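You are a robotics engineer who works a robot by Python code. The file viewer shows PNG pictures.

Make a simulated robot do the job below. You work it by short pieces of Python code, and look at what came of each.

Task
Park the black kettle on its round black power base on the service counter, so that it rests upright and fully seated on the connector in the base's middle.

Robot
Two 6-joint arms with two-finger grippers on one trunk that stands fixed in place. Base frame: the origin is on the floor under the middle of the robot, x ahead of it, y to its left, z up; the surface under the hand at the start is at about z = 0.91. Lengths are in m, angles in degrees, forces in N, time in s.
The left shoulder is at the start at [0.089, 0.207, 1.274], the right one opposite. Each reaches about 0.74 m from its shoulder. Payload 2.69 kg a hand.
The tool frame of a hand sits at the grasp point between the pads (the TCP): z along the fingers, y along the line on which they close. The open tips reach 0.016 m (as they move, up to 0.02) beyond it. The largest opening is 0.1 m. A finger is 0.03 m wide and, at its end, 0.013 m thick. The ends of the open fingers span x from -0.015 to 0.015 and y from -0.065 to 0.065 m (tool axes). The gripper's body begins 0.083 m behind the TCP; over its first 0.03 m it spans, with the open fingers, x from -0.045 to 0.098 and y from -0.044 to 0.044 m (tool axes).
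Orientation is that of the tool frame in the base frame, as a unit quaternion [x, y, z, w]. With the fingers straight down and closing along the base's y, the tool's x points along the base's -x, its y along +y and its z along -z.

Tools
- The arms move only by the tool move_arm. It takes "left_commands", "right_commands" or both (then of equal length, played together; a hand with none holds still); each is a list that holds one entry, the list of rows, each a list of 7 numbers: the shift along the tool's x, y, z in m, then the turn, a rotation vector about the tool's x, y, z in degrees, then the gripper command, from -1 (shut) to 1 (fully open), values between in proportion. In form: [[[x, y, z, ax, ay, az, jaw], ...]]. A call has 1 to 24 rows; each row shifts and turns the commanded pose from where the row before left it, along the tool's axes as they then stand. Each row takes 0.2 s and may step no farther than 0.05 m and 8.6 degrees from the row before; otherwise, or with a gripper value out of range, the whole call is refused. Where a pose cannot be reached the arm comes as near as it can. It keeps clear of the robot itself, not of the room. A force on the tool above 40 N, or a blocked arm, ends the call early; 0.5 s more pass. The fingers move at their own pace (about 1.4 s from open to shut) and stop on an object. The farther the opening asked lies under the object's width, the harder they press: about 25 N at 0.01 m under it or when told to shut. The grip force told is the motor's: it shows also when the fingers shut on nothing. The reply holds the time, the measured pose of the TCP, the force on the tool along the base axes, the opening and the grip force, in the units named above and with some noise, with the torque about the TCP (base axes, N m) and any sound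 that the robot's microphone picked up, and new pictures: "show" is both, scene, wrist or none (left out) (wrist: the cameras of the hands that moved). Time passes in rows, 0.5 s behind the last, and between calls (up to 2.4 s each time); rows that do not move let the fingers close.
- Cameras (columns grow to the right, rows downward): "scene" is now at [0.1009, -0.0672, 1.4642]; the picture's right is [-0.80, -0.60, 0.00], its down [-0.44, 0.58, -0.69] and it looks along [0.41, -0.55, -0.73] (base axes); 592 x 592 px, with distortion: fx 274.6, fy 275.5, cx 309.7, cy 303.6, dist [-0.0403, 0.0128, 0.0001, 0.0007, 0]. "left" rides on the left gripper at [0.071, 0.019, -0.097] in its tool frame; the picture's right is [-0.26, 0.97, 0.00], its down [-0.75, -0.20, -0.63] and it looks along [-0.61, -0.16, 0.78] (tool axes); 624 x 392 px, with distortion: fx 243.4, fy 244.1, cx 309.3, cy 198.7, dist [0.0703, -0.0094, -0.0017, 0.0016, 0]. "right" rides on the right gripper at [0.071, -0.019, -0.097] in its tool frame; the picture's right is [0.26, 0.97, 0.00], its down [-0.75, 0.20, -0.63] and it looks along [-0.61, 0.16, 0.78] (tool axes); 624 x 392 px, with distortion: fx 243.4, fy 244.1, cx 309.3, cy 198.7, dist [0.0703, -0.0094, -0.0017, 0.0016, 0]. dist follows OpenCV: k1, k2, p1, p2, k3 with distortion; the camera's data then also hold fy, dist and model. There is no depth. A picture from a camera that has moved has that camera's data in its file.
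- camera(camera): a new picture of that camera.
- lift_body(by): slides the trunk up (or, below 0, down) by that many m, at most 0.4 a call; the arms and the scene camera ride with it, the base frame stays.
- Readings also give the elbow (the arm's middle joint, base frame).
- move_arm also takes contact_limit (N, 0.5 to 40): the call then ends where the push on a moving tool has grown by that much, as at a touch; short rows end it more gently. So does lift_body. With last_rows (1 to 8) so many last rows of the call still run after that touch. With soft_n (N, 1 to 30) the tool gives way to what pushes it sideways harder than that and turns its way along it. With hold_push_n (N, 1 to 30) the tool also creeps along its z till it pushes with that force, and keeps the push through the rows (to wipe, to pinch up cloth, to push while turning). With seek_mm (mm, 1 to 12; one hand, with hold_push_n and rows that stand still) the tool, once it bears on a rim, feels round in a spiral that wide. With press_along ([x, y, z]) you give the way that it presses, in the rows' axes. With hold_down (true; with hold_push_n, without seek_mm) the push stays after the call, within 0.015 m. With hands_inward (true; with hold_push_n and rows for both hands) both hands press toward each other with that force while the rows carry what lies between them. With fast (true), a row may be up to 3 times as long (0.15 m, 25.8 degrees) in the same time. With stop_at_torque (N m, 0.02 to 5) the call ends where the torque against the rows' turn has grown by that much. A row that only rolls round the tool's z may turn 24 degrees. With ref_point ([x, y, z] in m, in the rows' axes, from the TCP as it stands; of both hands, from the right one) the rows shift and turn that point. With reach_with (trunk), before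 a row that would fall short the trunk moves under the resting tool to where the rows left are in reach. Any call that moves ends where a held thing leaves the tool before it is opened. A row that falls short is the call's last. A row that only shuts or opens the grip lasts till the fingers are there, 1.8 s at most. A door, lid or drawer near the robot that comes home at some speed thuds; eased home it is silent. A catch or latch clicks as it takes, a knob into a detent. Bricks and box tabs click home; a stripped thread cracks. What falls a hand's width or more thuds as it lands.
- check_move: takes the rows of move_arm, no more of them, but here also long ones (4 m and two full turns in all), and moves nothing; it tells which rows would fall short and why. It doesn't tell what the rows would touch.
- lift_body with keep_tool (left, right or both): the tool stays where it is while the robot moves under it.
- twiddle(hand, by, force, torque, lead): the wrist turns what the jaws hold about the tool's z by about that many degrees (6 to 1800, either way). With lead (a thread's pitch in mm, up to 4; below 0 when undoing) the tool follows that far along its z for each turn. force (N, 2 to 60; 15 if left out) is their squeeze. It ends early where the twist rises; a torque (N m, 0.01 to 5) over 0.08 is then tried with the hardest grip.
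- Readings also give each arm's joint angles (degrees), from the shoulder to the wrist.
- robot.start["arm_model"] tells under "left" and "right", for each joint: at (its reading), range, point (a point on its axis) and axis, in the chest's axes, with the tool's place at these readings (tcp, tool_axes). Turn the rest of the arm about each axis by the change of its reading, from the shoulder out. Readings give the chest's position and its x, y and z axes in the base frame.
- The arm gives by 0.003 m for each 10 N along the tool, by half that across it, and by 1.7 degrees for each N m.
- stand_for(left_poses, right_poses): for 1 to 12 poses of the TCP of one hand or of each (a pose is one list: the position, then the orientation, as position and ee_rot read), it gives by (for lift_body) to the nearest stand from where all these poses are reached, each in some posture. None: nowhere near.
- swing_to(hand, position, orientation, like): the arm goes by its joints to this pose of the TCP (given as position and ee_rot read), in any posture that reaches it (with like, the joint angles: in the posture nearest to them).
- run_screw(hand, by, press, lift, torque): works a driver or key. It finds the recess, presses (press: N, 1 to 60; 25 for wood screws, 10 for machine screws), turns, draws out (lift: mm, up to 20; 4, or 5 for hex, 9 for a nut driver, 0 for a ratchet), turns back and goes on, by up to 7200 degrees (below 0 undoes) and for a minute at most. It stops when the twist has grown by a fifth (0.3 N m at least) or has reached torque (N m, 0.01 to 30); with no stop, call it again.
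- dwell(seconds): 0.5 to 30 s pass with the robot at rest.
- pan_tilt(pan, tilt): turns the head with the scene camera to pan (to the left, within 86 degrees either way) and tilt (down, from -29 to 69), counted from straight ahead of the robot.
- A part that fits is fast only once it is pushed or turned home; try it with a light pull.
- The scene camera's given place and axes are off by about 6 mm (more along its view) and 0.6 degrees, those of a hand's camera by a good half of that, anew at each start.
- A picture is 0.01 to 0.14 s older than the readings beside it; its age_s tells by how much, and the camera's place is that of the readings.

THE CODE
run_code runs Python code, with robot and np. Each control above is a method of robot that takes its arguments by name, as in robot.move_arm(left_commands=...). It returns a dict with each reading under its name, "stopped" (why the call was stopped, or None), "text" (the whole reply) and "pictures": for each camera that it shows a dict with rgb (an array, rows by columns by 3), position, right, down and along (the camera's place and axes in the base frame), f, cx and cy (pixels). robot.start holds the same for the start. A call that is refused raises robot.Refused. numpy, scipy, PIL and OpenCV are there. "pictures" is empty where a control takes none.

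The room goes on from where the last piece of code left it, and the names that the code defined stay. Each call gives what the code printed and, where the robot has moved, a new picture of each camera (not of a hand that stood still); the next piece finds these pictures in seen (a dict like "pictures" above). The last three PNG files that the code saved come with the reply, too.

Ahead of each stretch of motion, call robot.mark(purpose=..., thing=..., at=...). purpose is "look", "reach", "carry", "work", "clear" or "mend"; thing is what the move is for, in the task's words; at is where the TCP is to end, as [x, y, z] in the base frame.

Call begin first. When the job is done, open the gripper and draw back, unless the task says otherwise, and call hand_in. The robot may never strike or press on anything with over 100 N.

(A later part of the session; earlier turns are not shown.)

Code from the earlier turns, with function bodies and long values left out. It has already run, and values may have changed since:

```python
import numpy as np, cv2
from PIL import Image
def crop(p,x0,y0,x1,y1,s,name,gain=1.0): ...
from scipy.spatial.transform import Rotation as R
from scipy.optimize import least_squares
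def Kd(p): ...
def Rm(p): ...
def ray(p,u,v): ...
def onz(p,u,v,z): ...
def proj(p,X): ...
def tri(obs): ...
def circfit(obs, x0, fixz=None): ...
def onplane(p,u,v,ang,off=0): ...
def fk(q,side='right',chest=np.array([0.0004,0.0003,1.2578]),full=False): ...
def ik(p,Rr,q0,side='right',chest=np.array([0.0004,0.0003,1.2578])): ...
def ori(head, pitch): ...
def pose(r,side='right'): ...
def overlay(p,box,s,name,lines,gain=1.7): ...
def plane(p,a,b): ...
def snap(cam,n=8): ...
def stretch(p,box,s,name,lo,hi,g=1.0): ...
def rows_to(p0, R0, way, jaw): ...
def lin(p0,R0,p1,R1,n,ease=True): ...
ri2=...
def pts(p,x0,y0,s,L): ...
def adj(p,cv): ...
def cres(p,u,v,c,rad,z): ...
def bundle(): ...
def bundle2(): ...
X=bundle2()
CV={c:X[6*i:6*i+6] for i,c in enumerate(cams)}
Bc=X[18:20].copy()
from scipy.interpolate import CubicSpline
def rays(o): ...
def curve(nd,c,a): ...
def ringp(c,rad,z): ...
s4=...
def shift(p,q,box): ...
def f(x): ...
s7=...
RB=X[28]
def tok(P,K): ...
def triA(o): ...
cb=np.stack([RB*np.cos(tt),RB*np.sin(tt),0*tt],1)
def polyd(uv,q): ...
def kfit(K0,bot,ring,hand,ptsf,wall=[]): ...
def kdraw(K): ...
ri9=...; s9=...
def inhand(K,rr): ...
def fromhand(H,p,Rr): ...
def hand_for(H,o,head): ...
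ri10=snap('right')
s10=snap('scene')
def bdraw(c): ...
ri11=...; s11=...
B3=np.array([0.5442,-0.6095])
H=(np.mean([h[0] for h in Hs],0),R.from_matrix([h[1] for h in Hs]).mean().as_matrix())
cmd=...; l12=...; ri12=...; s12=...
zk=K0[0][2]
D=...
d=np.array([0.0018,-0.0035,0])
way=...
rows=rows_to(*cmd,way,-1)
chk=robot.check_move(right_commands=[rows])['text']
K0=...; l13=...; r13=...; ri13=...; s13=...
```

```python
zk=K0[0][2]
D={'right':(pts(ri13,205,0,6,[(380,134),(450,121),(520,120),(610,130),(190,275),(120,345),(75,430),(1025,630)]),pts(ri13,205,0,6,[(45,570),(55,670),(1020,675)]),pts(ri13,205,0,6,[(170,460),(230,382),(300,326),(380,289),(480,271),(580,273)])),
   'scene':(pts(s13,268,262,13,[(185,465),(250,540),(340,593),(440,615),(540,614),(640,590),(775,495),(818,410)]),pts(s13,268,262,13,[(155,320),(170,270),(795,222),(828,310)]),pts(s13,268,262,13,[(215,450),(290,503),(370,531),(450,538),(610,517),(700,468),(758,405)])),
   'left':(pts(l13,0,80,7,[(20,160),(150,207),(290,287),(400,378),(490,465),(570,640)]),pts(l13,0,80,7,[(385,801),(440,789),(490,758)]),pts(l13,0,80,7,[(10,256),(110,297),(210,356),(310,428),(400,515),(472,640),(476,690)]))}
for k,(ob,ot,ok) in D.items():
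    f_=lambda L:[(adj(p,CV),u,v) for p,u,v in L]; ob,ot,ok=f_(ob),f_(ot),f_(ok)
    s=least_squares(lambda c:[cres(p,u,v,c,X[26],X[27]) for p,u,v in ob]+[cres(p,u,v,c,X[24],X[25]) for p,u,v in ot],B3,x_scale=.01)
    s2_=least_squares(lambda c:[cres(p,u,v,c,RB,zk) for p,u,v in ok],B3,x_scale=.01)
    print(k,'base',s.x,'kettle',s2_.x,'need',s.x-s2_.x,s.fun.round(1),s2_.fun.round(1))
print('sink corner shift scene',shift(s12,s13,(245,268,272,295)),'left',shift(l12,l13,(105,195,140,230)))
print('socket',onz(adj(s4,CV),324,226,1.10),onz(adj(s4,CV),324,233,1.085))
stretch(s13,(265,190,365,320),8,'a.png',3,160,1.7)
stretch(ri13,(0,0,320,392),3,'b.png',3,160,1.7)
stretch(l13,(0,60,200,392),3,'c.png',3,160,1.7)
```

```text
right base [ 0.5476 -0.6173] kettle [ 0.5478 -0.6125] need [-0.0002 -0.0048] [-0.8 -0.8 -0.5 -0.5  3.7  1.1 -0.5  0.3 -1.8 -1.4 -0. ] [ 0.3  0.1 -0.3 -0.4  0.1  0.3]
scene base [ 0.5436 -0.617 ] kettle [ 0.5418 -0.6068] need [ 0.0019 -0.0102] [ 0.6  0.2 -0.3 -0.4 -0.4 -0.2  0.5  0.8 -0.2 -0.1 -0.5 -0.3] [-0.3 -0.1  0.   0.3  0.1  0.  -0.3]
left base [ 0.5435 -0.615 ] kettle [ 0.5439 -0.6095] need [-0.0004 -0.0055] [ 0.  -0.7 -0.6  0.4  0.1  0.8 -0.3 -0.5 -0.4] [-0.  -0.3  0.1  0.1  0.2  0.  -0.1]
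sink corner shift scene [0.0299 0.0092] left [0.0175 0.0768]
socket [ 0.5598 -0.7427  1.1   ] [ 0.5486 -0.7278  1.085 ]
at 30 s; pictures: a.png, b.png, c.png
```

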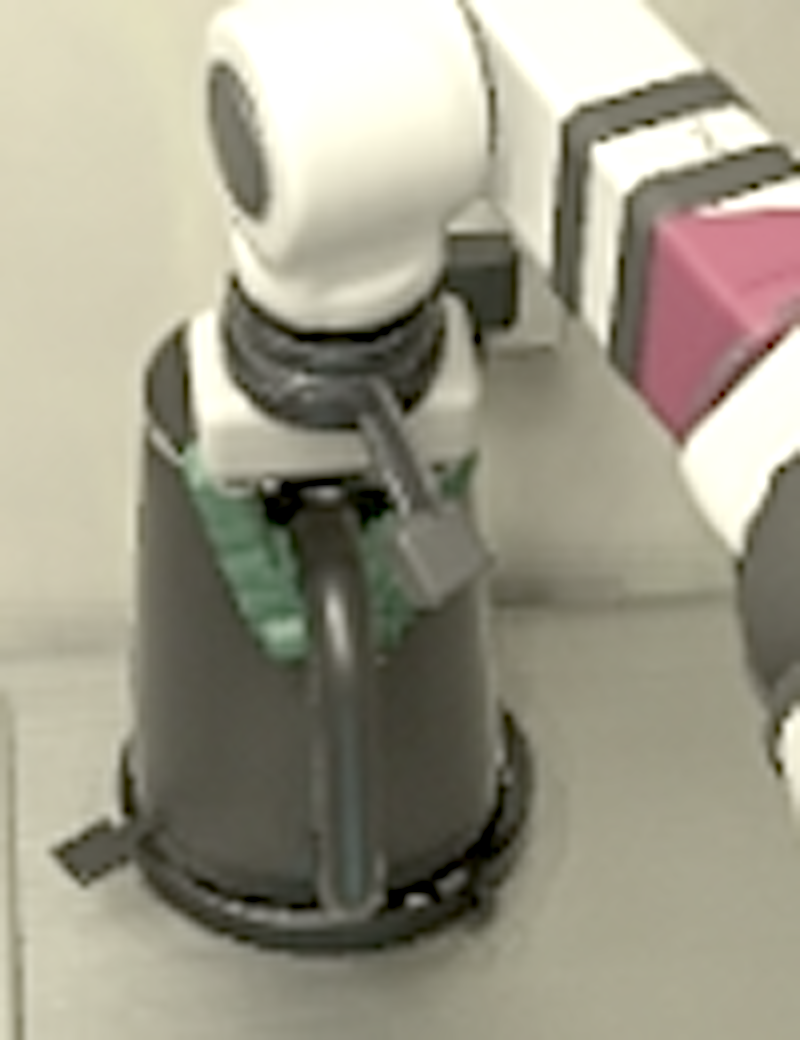

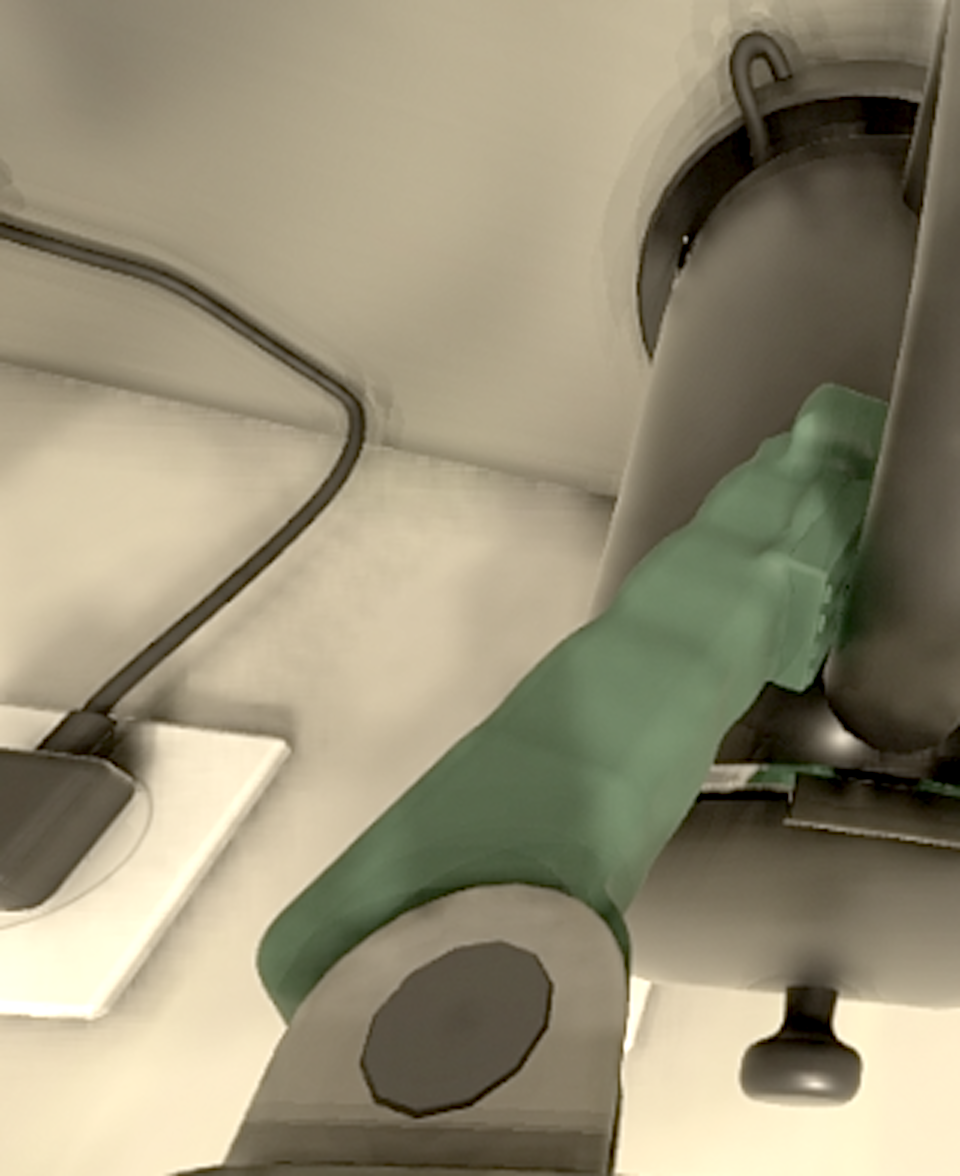

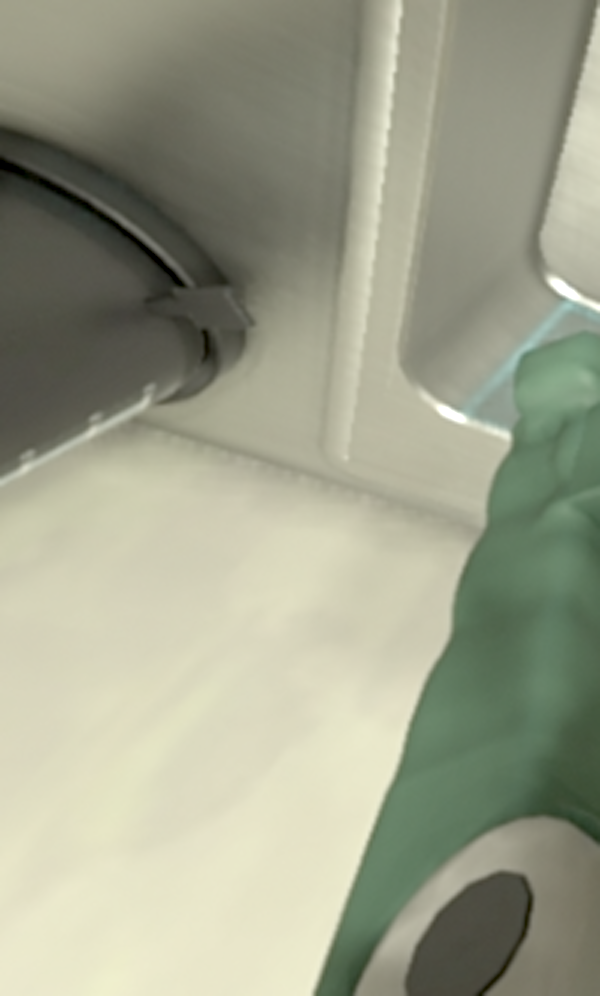

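```python
def tile(ps,box,s,name,lo=3,hi=160,g=1.7):
    ims=[]
    for p in ps:
        x0,y0,x1,y1=box; im=p.get('rgbf',p['rgb'].astype(np.float32))[y0:y1,x0:x1]
        im=cv2.resize(im,None,fx=s,fy=s,interpolation=cv2.INTER_CUBIC); ims.append((np.clip((im-lo)/(hi-lo),0,1)**(1/g)*255).astype(np.uint8))
    Image.fromarray(np.concatenate(ims,1)).save(name)
tile([s4,s7,s8,s9,s10],(300,205,345,320),6,'a.png')
tile([ri8,ri9],(0,150,240,392),3,'b.png')
tile([ri10,ri11,ri12,ri13],(215,0,295,80),5,'c.png',3,100)
```

```text
at 30 s; pictures: a.png, b.png, c.png
```

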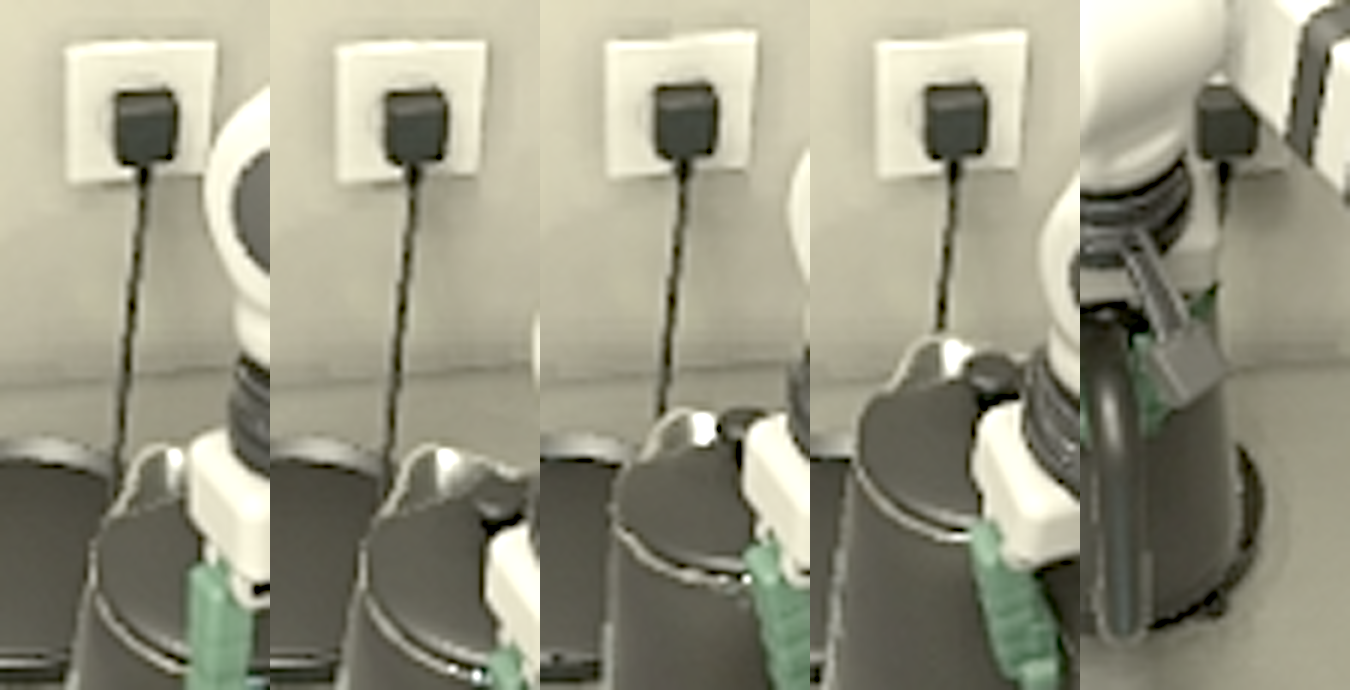

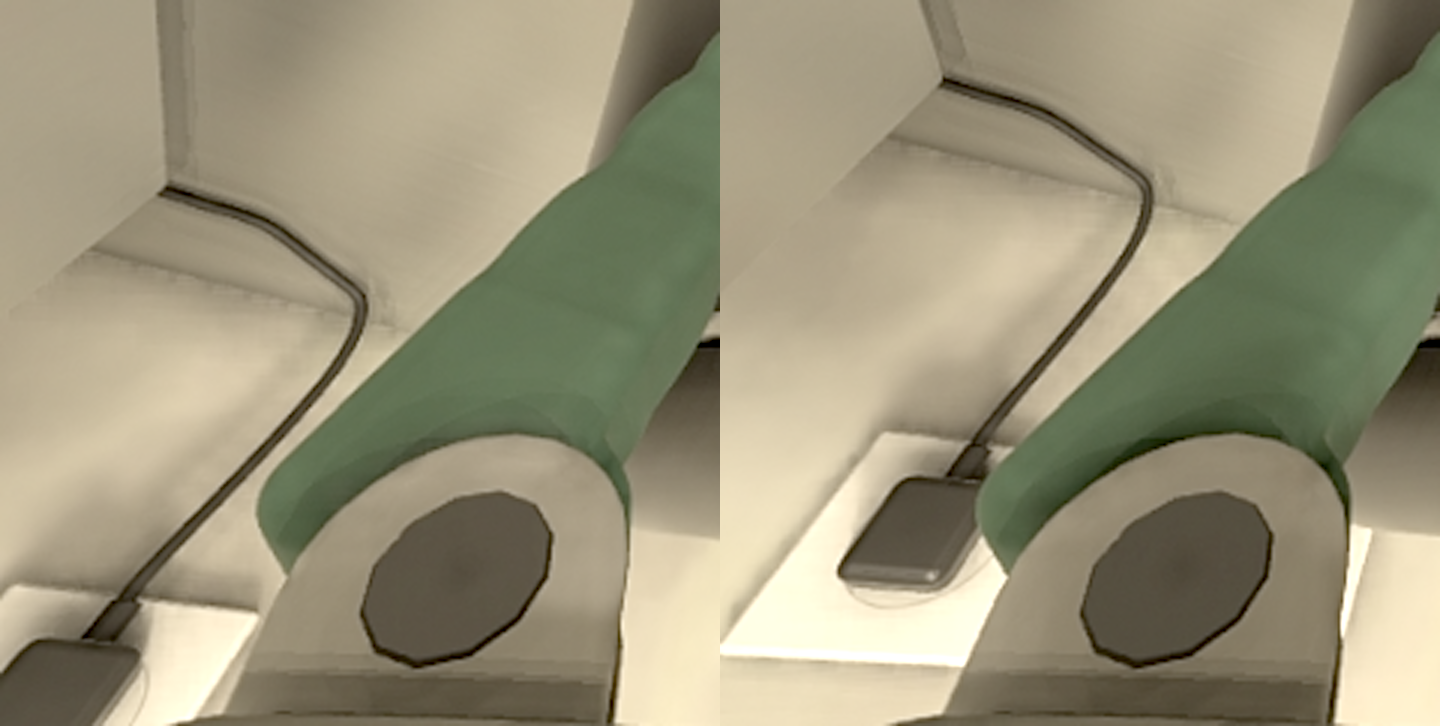

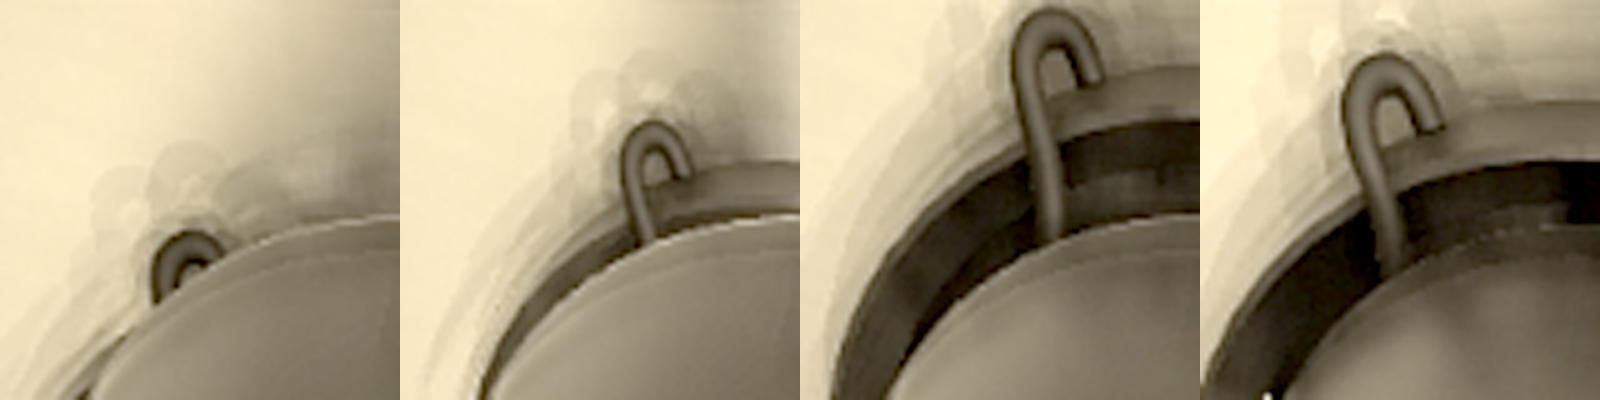

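```python
cmd=(np.r_[way[-1][0][:2],pose(r13)[0][2]],cmd[1])
T=(cmd[0]+[-0.005,0.115,0.04],cmd[1])
d=T[0]-cmd[0]
way=[(cmd[0]+d*[fl,fl,fz],cmd[1]) for fl,fz in zip([0,.02,.1,.27,.5,.73,.91,1],[.15,.45,.75,.93,1,1,1,1])]
rows=rows_to(*cmd,way,-1)
q=np.array(r13['right_joint angles']); ch=np.array(r13['chest position'])
print(ik(*T,q,chest=ch))
chk=robot.check_move(right_commands=[rows])['text']; print(chk)
if chk.startswith('every row'):
    robot.mark(purpose="mend",thing="black kettle",at=T[0].tolist())
    r=robot.move_arm(right_commands=[rows]); print(r['text']); r14=r; cmd=T
    ri14=snap('right'); s14=snap('scene'); l14=snap('left'); ri14['cam']='right'; s14['cam']='scene'; l14['cam']='left'
    stretch(ri14,(60,0,300,240),4,'a.png',3,130,1.7)
    stretch(s14,(265,205,365,325),8,'b.png',3,140,1.7)
```

```text
(array([  33.2858,   55.4369,    0.    ,   75.9103, -136.4078,  104.3605,
       -139.6415]), np.float64(1.3759590186660121e-14))
every row is in reach
time_s: 31.7
left_position: [0.5263, -0.0611, 1.2436]
left_ee_rot: [0.0, 1.0, 0.001, -0.001]
left_force: [-0.8, 0.1, 0.3]
left_torque: [0.02, 0.01, -0.03]
left_grip_width: 0.0998
left_gripper_force: 0.0
left_joint angles: [86.8, -5.6, 0.0, 35.8, -163.8, 115.1, -149.4]
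left_elbow: [0.3524, 0.0973, 1.3738]
right_position: [0.4849, -0.44, 1.1332]
right_ee_rot: [0.382, 0.918, -0.042, 0.098]
right_force: [0.5, -0.4, -9.7]
right_torque: [0.31, 0.34, 0.01]
right_grip_width: 0.0101
right_gripper_force: 24.2
right_joint angles: [32.8, 55.4, 0.0, 76.1, -136.3, 104.0, -139.7]
right_elbow: [0.2262, -0.4318, 1.2631]
right joints allow a turn about the tool's z of: [310.0, -30.0]
trunk travel left (down, up): [-0.935, 0.005]
chest position: [0.0026, -0.0015, 1.3777]
chest axes: [[1.0, 0.0002, -0.0017], [-0.0002, 1.0, 0.0016], [0.0017, -0.0016, 1.0]]
head pan, tilt: [-52.9, 46.7]
at 32 s; pictures: scene, right, a.png, b.png
```

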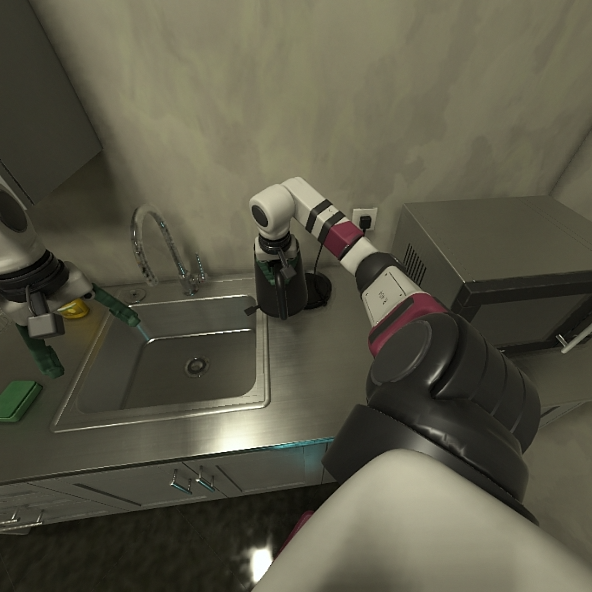

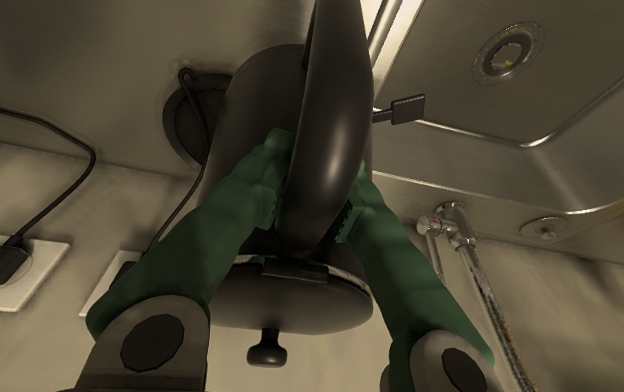

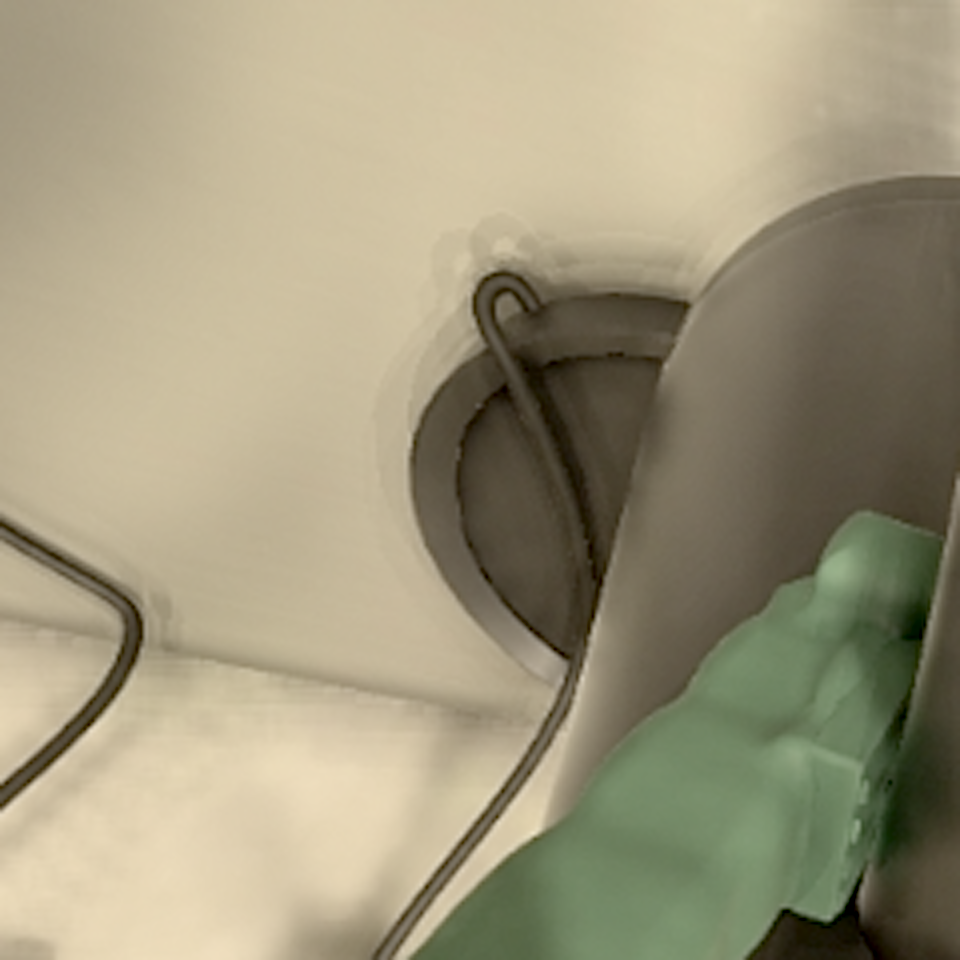

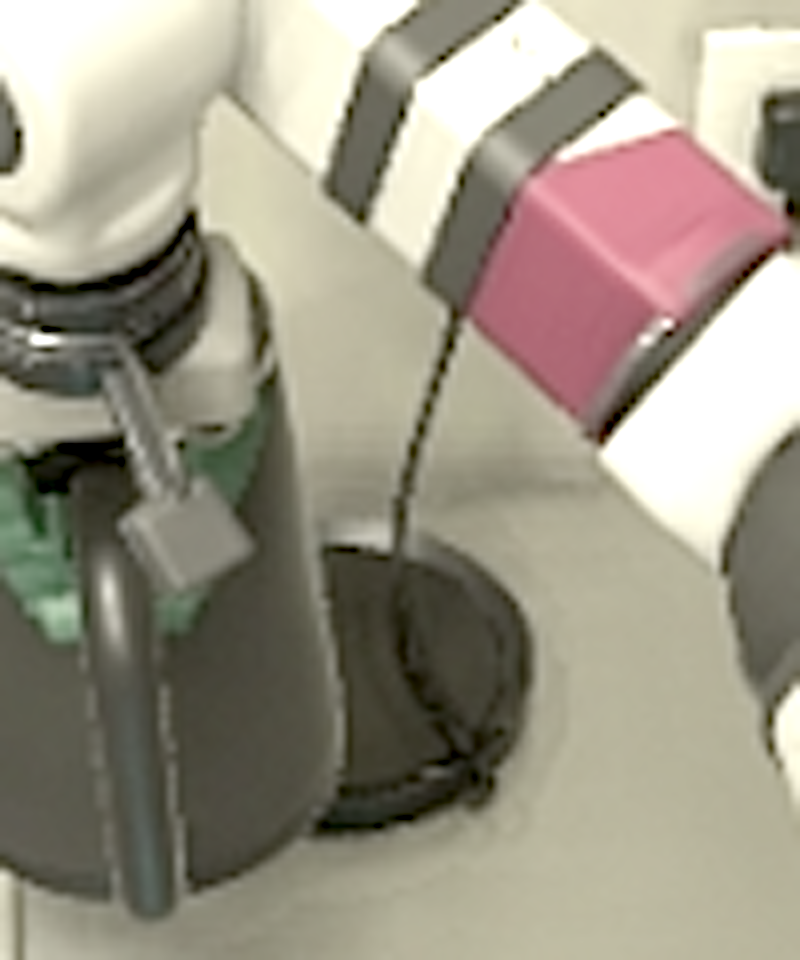

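```python
cr_=np.array([(533,308),(520,290),(502,280),(486,290),(484,312),(500,350),(525,400),(555,460),(578,520),(590,575),(586,625),(572,680),(545,738),(490,812),(430,888),(385,948)],float)
cs_=np.array([(478,800),(486,775),(460,742),(425,700),(405,660),(397,610),(397,560),(404,500),(420,430),(455,320)],float)
Ar,As=adj(ri14,CV),adj(s14,CV)
def dens(c,n=300):
    s_=np.r_[0,np.cumsum(np.linalg.norm(np.diff(c,axis=0),axis=1))]; return CubicSpline(s_,c)(np.linspace(0,s_[-1],n))
Rr_=[ray(Ar,60+(u+.5)/4-.5,(v+.5)/4-.5) for u,v in dens(cr_)[40:]]
for u,v in cs_:
    d1=ray(As,265+(u+.5)/8-.5,205+(v+.5)/8-.5); best=[]
    for d2 in Rr_:
        n=np.cross(d1,d2); w=Ar['position']-As['position']; dist=abs(w@n)/np.linalg.norm(n); t1=np.cross(w,d2)@n/(n@n); best.append((dist,t1))
    best=np.array(best); i=best[:,0].argmin(); print((u,v),(As['position']+d1*best[i,1]).round(3),best[i,0].round(4),i)
print('plug',triA([(ri14,143,254),(s4,324,233)]))
for u,v in cr_[:11]: print(onz(Ar,60+u/4,v/4,0.932).round(3),end=' ')
ob=pts(ri14,60,0,4,[(560,297),(620,292),(685,302),(470,358),(430,400)])+pts(s14,265,205,8,[(325,836),(400,824),(450,803),(510,752),(528,700)])
ot=pts(ri14,60,0,4,[(412,480),(430,545),(480,615),(540,675)])+pts(s14,265,205,8,[(340,518),(440,540),(500,580),(528,630)])
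f_=lambda L:[(adj(p,CV),u,v) for p,u,v in L]; ob,ot=f_(ob),f_(ot)
s=least_squares(lambda c:[cres(p,u,v,c,X[26],X[27]) for p,u,v in ob]+[cres(p,u,v,c,X[24],X[25]) for p,u,v in ot],B3,x_scale=.01,loss='soft_l1'); B4=s.x; print('\nbase',B4,B4-Bc,s.fun.round(1))
stretch(ri14,(150,55,240,190),8,'a.png',3,80,1.5)
stretch(l14,(0,40,160,240),5,'c.png',3,120,1.7)
```

```text
(np.float64(478.0), np.float64(800.0)) [ 0.46  -0.616  0.888] 0.0143 0
(np.float64(486.0), np.float64(775.0)) [ 0.458 -0.618  0.903] 0.0035 0
(np.float64(460.0), np.float64(742.0)) [ 0.458 -0.596  0.941] 0.0001 8
(np.float64(425.0), np.float64(700.0)) [ 0.479 -0.6    0.95 ] 0.0 43
(np.float64(405.0), np.float64(660.0)) [ 0.508 -0.626  0.936] 0.0002 77
(np.float64(397.0), np.float64(610.0)) [ 0.536 -0.659  0.926] 0.0 106
(np.float64(397.0), np.float64(560.0)) [ 0.551 -0.678  0.934] 0.0003 128
(np.float64(404.0), np.float64(500.0)) [ 0.563 -0.699  0.949] 0.0 154
(np.float64(420.0), np.float64(430.0)) [ 0.564 -0.712  0.98 ] 0.0003 186
(np.float64(455.0), np.float64(320.0)) [ 0.565 -0.738  1.024] 0.0001 241
plug (array([ 0.5677, -0.7578,  1.0615]), [array([0.5, 0.8]), array([0.3, 0.3])])
[ 0.456 -0.584  0.932] [ 0.451 -0.583  0.932] [ 0.447 -0.585  0.932] [ 0.446 -0.592  0.932] [ 0.45  -0.597  0.932] [ 0.459 -0.603  0.932] [ 0.472 -0.609  0.932] [ 0.49  -0.618  0.932] [ 0.509 -0.629  0.932] [ 0.527 -0.644  0.932] [ 0.543 -0.664  0.932] 
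base [ 0.5469 -0.6168] [ 0.0225 -0.0377] [ 0.1 -0.   0.2  3.2 -0.3 -0.9 -0.8 -0.7 -0.6  0.1 -0.8 -0.   1.2  0.1
  0.2 -0.1 -0.5 -0.6]
at 32 s; pictures: a.png, c.png
```

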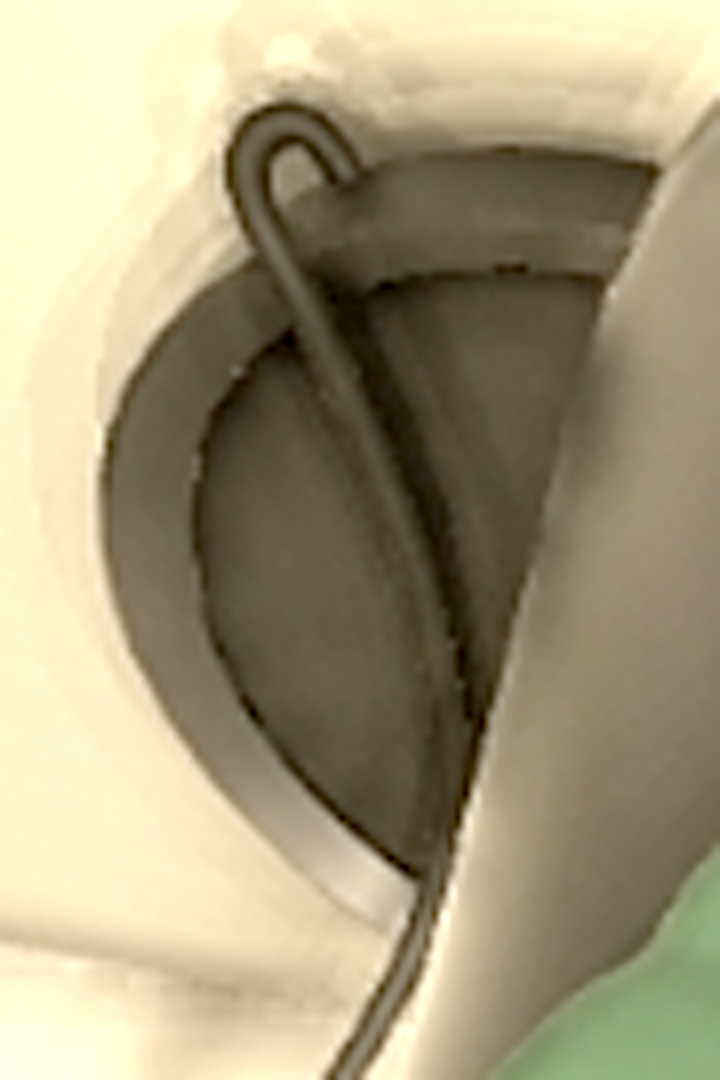

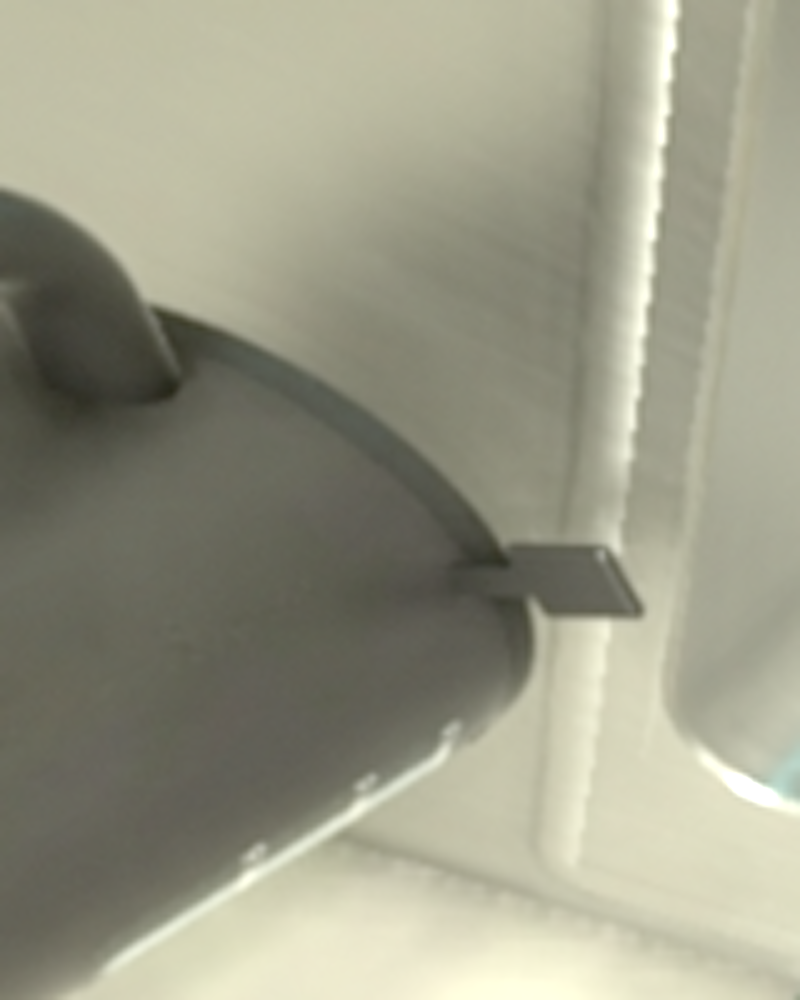

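```python
def topview(p,c,z,half=0.12,n=600,lo=3,hi=90):
    g=np.linspace(-half,half,n); U,V=np.meshgrid(g,g)
    # picture up = heading -45
    h=np.array([np.cos(np.radians(-45)),np.sin(np.radians(-45))]); rt=np.array([h[1],-h[0]])
    P=np.stack([c[0]+U*rt[0]-V*h[0],c[1]+U*rt[1]-V*h[1],z+0*U],-1).reshape(-1,3)
    uv=proj(adj(p,CV),P).reshape(n,n,2).astype(np.float32)
    im=cv2.remap(p['rgbf'],uv[...,0],uv[...,1],cv2.INTER_CUBIC)
    return (np.clip((im-lo)/(hi-lo),0,1)**(1/1.6)*255).astype(np.uint8)
ims=[topview(ri11,B3,.931),topview(ri12,B3,.931),topview(ri13,B4,.931),topview(ri14,B4,.931)]
Image.fromarray(np.concatenate([np.concatenate(ims[:2],1),np.concatenate(ims[2:],1)],0)).save('a.png')
ims=[topview(s11,B3,.931),topview(s12,B3,.931),topview(ri2,Bc,.925),topview(s14,B4,.931)]
Image.fromarray(np.concatenate([np.concatenate(ims[:2],1),np.concatenate(ims[2:],1)],0)).save('b.png')
```

```text
at 32 s; pictures: a.png, b.png
```

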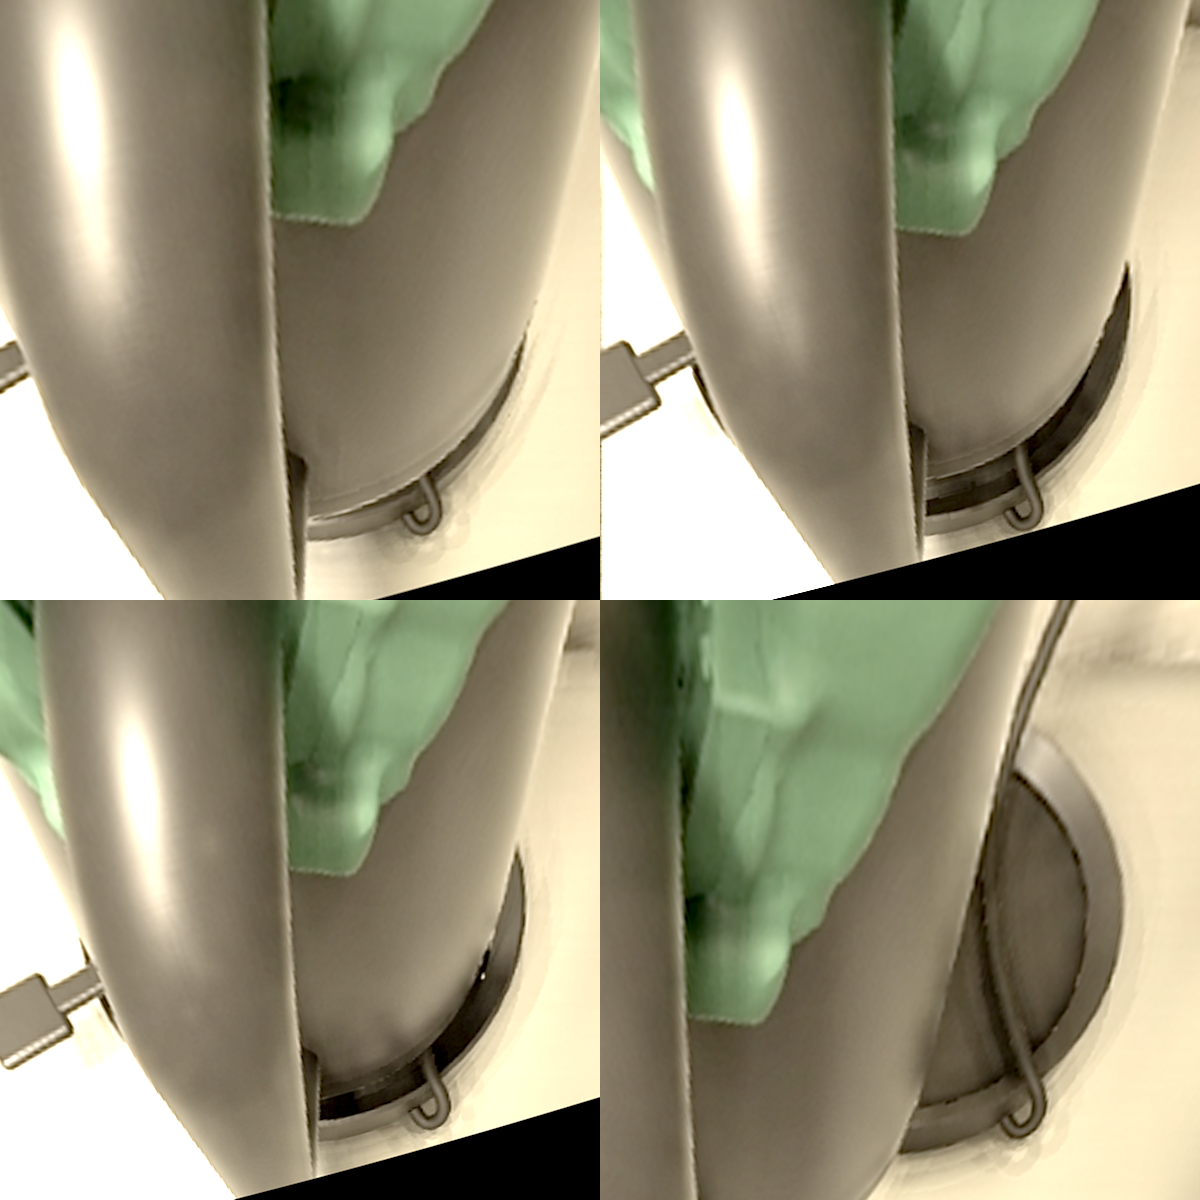

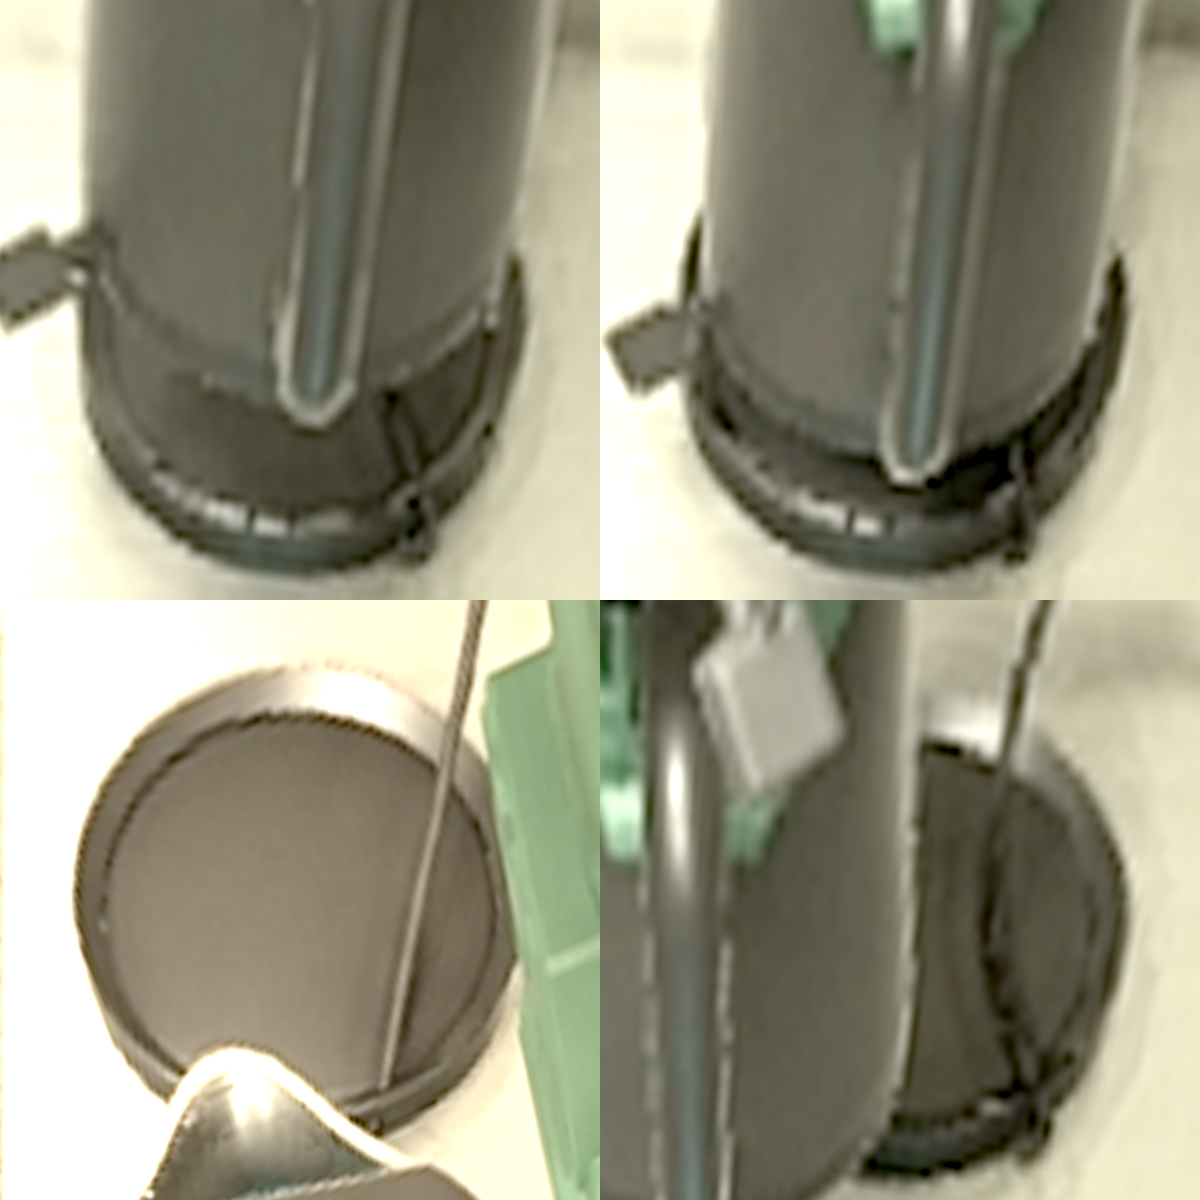

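```python
tile([ri12,ri13,ri14],(370,80,440,140),6,'a.png',3,200)
tile([ri12,ri13,ri14],(225,20,325,100),5,'b.png',3,100)
print('hinge',shift(ri12,ri14,(255,250,335,290)),'knob',shift(ri12,ri14,(240,335,292,372)))
K0=fromhand(H,*pose(r14)); print(K0[0],K0[1][:,2])
K14=kfit(K0,pts(ri14,60,0,4,[(715,280),(780,220),(860,185),(930,176)])+pts(s14,265,205,8,[(20,872),(80,896),(210,890),(280,855),(325,800)])+pts(l14,0,40,5,[(165,306),(270,348),(380,420),(460,497),(505,560),(532,640)]),
  [],[],[('sw',(ri14,408,109.5)),('sw',(s14,250.5,310.5)),('sw',pts(l14,0,40,5,[(578,580)])[0]),('hA',(ri14,180+243/3-.33,820/3-.33)),('hB',(ri14,180+441/3-.33,843/3-.33))])
Hh=inhand(K14,r14); print(Hh[0],Hh[1][:,2],H[0],H[1][:,2])
```

```text
hinge [0.4714 0.1545] knob [1.255  0.4375]
[ 0.5403 -0.4961  0.9708] [-0.0005 -0.0026  1.    ]
origin [ 0.5427 -0.4964  0.9727] axis [-0.0071  0.0147  0.9999] tilt 0.9 heading 136.2 lowest [ 0.5084 -0.4246  0.9714]
[ 1.2  0.6  0.1 -0.   0.3 -0.5 -1.1 -1.1 -0.4 -2.4 -2.5 -1.7 -0.7 -0.
  0.9  0.3 -2.5 -1.1  0.1  0.9  0.7  0.5 -2.3 -0.5  0.8]
[-0.0449  0.0017  0.174 ] [-0.1969  0.0031 -0.9804] [-0.0426  0.0001  0.1754] [-0.2135 -0.0044 -0.9769]
at 32 s; pictures: a.png, b.png
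```

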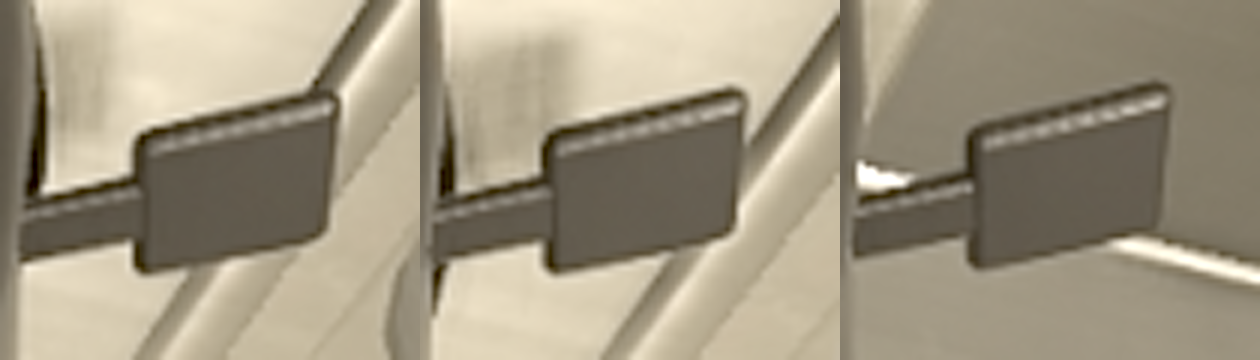

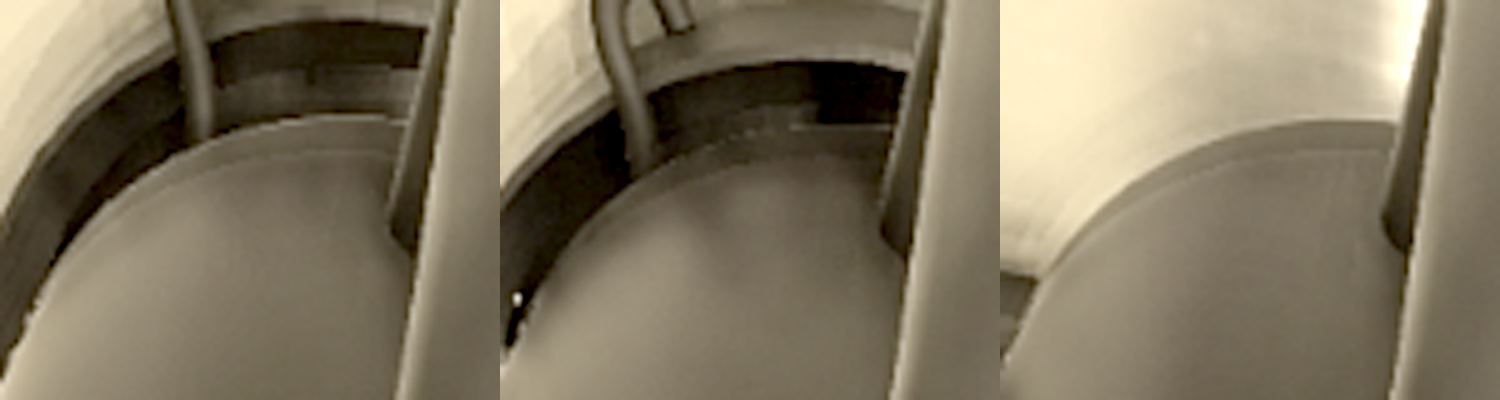

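```python
H=(0.5*(H[0]+Hh[0]),R.from_matrix([H[1],Hh[1]]).mean().as_matrix())
B5=np.array([0.546,-0.618])
def hand_for2(H,o,head,tilt=0,low=50):
    ax=np.array([-np.sin(np.radians(low)),np.cos(np.radians(low)),0])
    Mk=R.from_rotvec(np.radians(tilt)*ax).as_matrix()@R.from_euler('z',head+180,degrees=True).as_matrix(); Rr=Mk@H[1].T; return (np.array(o)-Rr@H[0],Rr)
pm,Rmm=pose(r14); dP=cmd[0]-pm; dR=Rmm.T@cmd[1]; print(dP,np.degrees(R.from_matrix(dR).as_rotvec()))
dP=0.5*(dP+np.array([0.0003,0.0005,0.0005]))
Tm=hand_for2(H,np.r_[B5,0.952],-47,3); T=(Tm[0]+dP,Tm[1]@dR)
Kk=fromhand(H,*Tm); lw=cb@Kk[1].T+Kk[0]; print(Kk[1][:,2],lw[lw[:,2].argmin()])
way=lin(*cmd,*T,8); d=T[0]-cmd[0]
for i,(fl,fz) in enumerate(zip([.08,.26,.5,.74,.92,1,1,1],[0,0,0,.03,.15,.42,.77,1])): way[i]=(cmd[0]+d*[fl,fl,fz],way[i][1])
rows=rows_to(*cmd,way,-1); print(ik(*T,np.array(r13['right_joint angles']),chest=ch))
chk=robot.check_move(right_commands=[rows])['text']; print(chk)
def look(tag):
    a,b,c=snap('right'),snap('scene'),snap('left'); a['cam'],b['cam'],c['cam']='right','scene','left'
    stretch(a,(205,0,395,130),6,'a.png',3,110,1.7); stretch(b,(268,262,340,318),13,'b.png',3,120,1.7); stretch(c,(0,80,110,210),7,'c.png',3,90,1.7)
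    return a,b,c
if chk.startswith('every row'):
    robot.mark(purpose="carry",thing="black kettle",at=T[0].tolist())
    r=robot.move_arm(right_commands=[rows]); print(r['text']); r15=r; cmd=T
    ri15,s15,l15=look(15); K0=fromhand(H,*pose(r15)); print(K0[0],K0[1][:,2])
```

```text
[ 0.0011 -0.0005  0.0032] [ 0.0107 -0.2375  0.1901]
[0.0336 0.0401 0.9986] [ 0.5972 -0.5572  0.9478]
(array([  42.6006,   58.1628,    0.    ,   40.8702, -142.9862,   88.8757,
       -161.0651]), np.float64(4.357750976297968e-14))
every row is in reach
time_s: 34.4
left_position: [0.526, -0.0612, 1.2437]
left_ee_rot: [0.0, 1.0, 0.001, -0.001]
left_force: [0.7, -0.5, 0.3]
left_torque: [0.01, 0.03, -0.01]
left_grip_width: 0.0998
left_gripper_force: 0.1
left_joint angles: [86.8, -5.6, 0.0, 35.8, -163.8, 115.1, -149.4]
left_elbow: [0.3524, 0.0973, 1.3738]
right_position: [0.4981, -0.5551, 1.1126]
right_ee_rot: [0.401, 0.909, -0.07, 0.089]
right_force: [-0.2, 0.0, -7.4]
right_torque: [0.33, 0.33, -0.05]
right_grip_width: 0.0101
right_gripper_force: 25.1
right_joint angles: [42.3, 58.1, 0.0, 40.9, -143.2, 88.6, -161.1]
right_elbow: [0.2494, -0.4352, 1.304]
right joints allow a turn about the tool's z of: [330.0, -10.0]
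trunk travel left (down, up): [-0.935, 0.005]
chest position: [0.0022, -0.0015, 1.3777]
chest axes: [[1.0, 0.0001, -0.0014], [-0.0001, 1.0, 0.0016], [0.0014, -0.0016, 1.0]]
head pan, tilt: [-52.9, 46.7]
[ 0.5462 -0.6206  0.9518] [0.0321 0.047  0.9984]
at 34 s; pictures: scene, right, a.png, b.png, c.png
```

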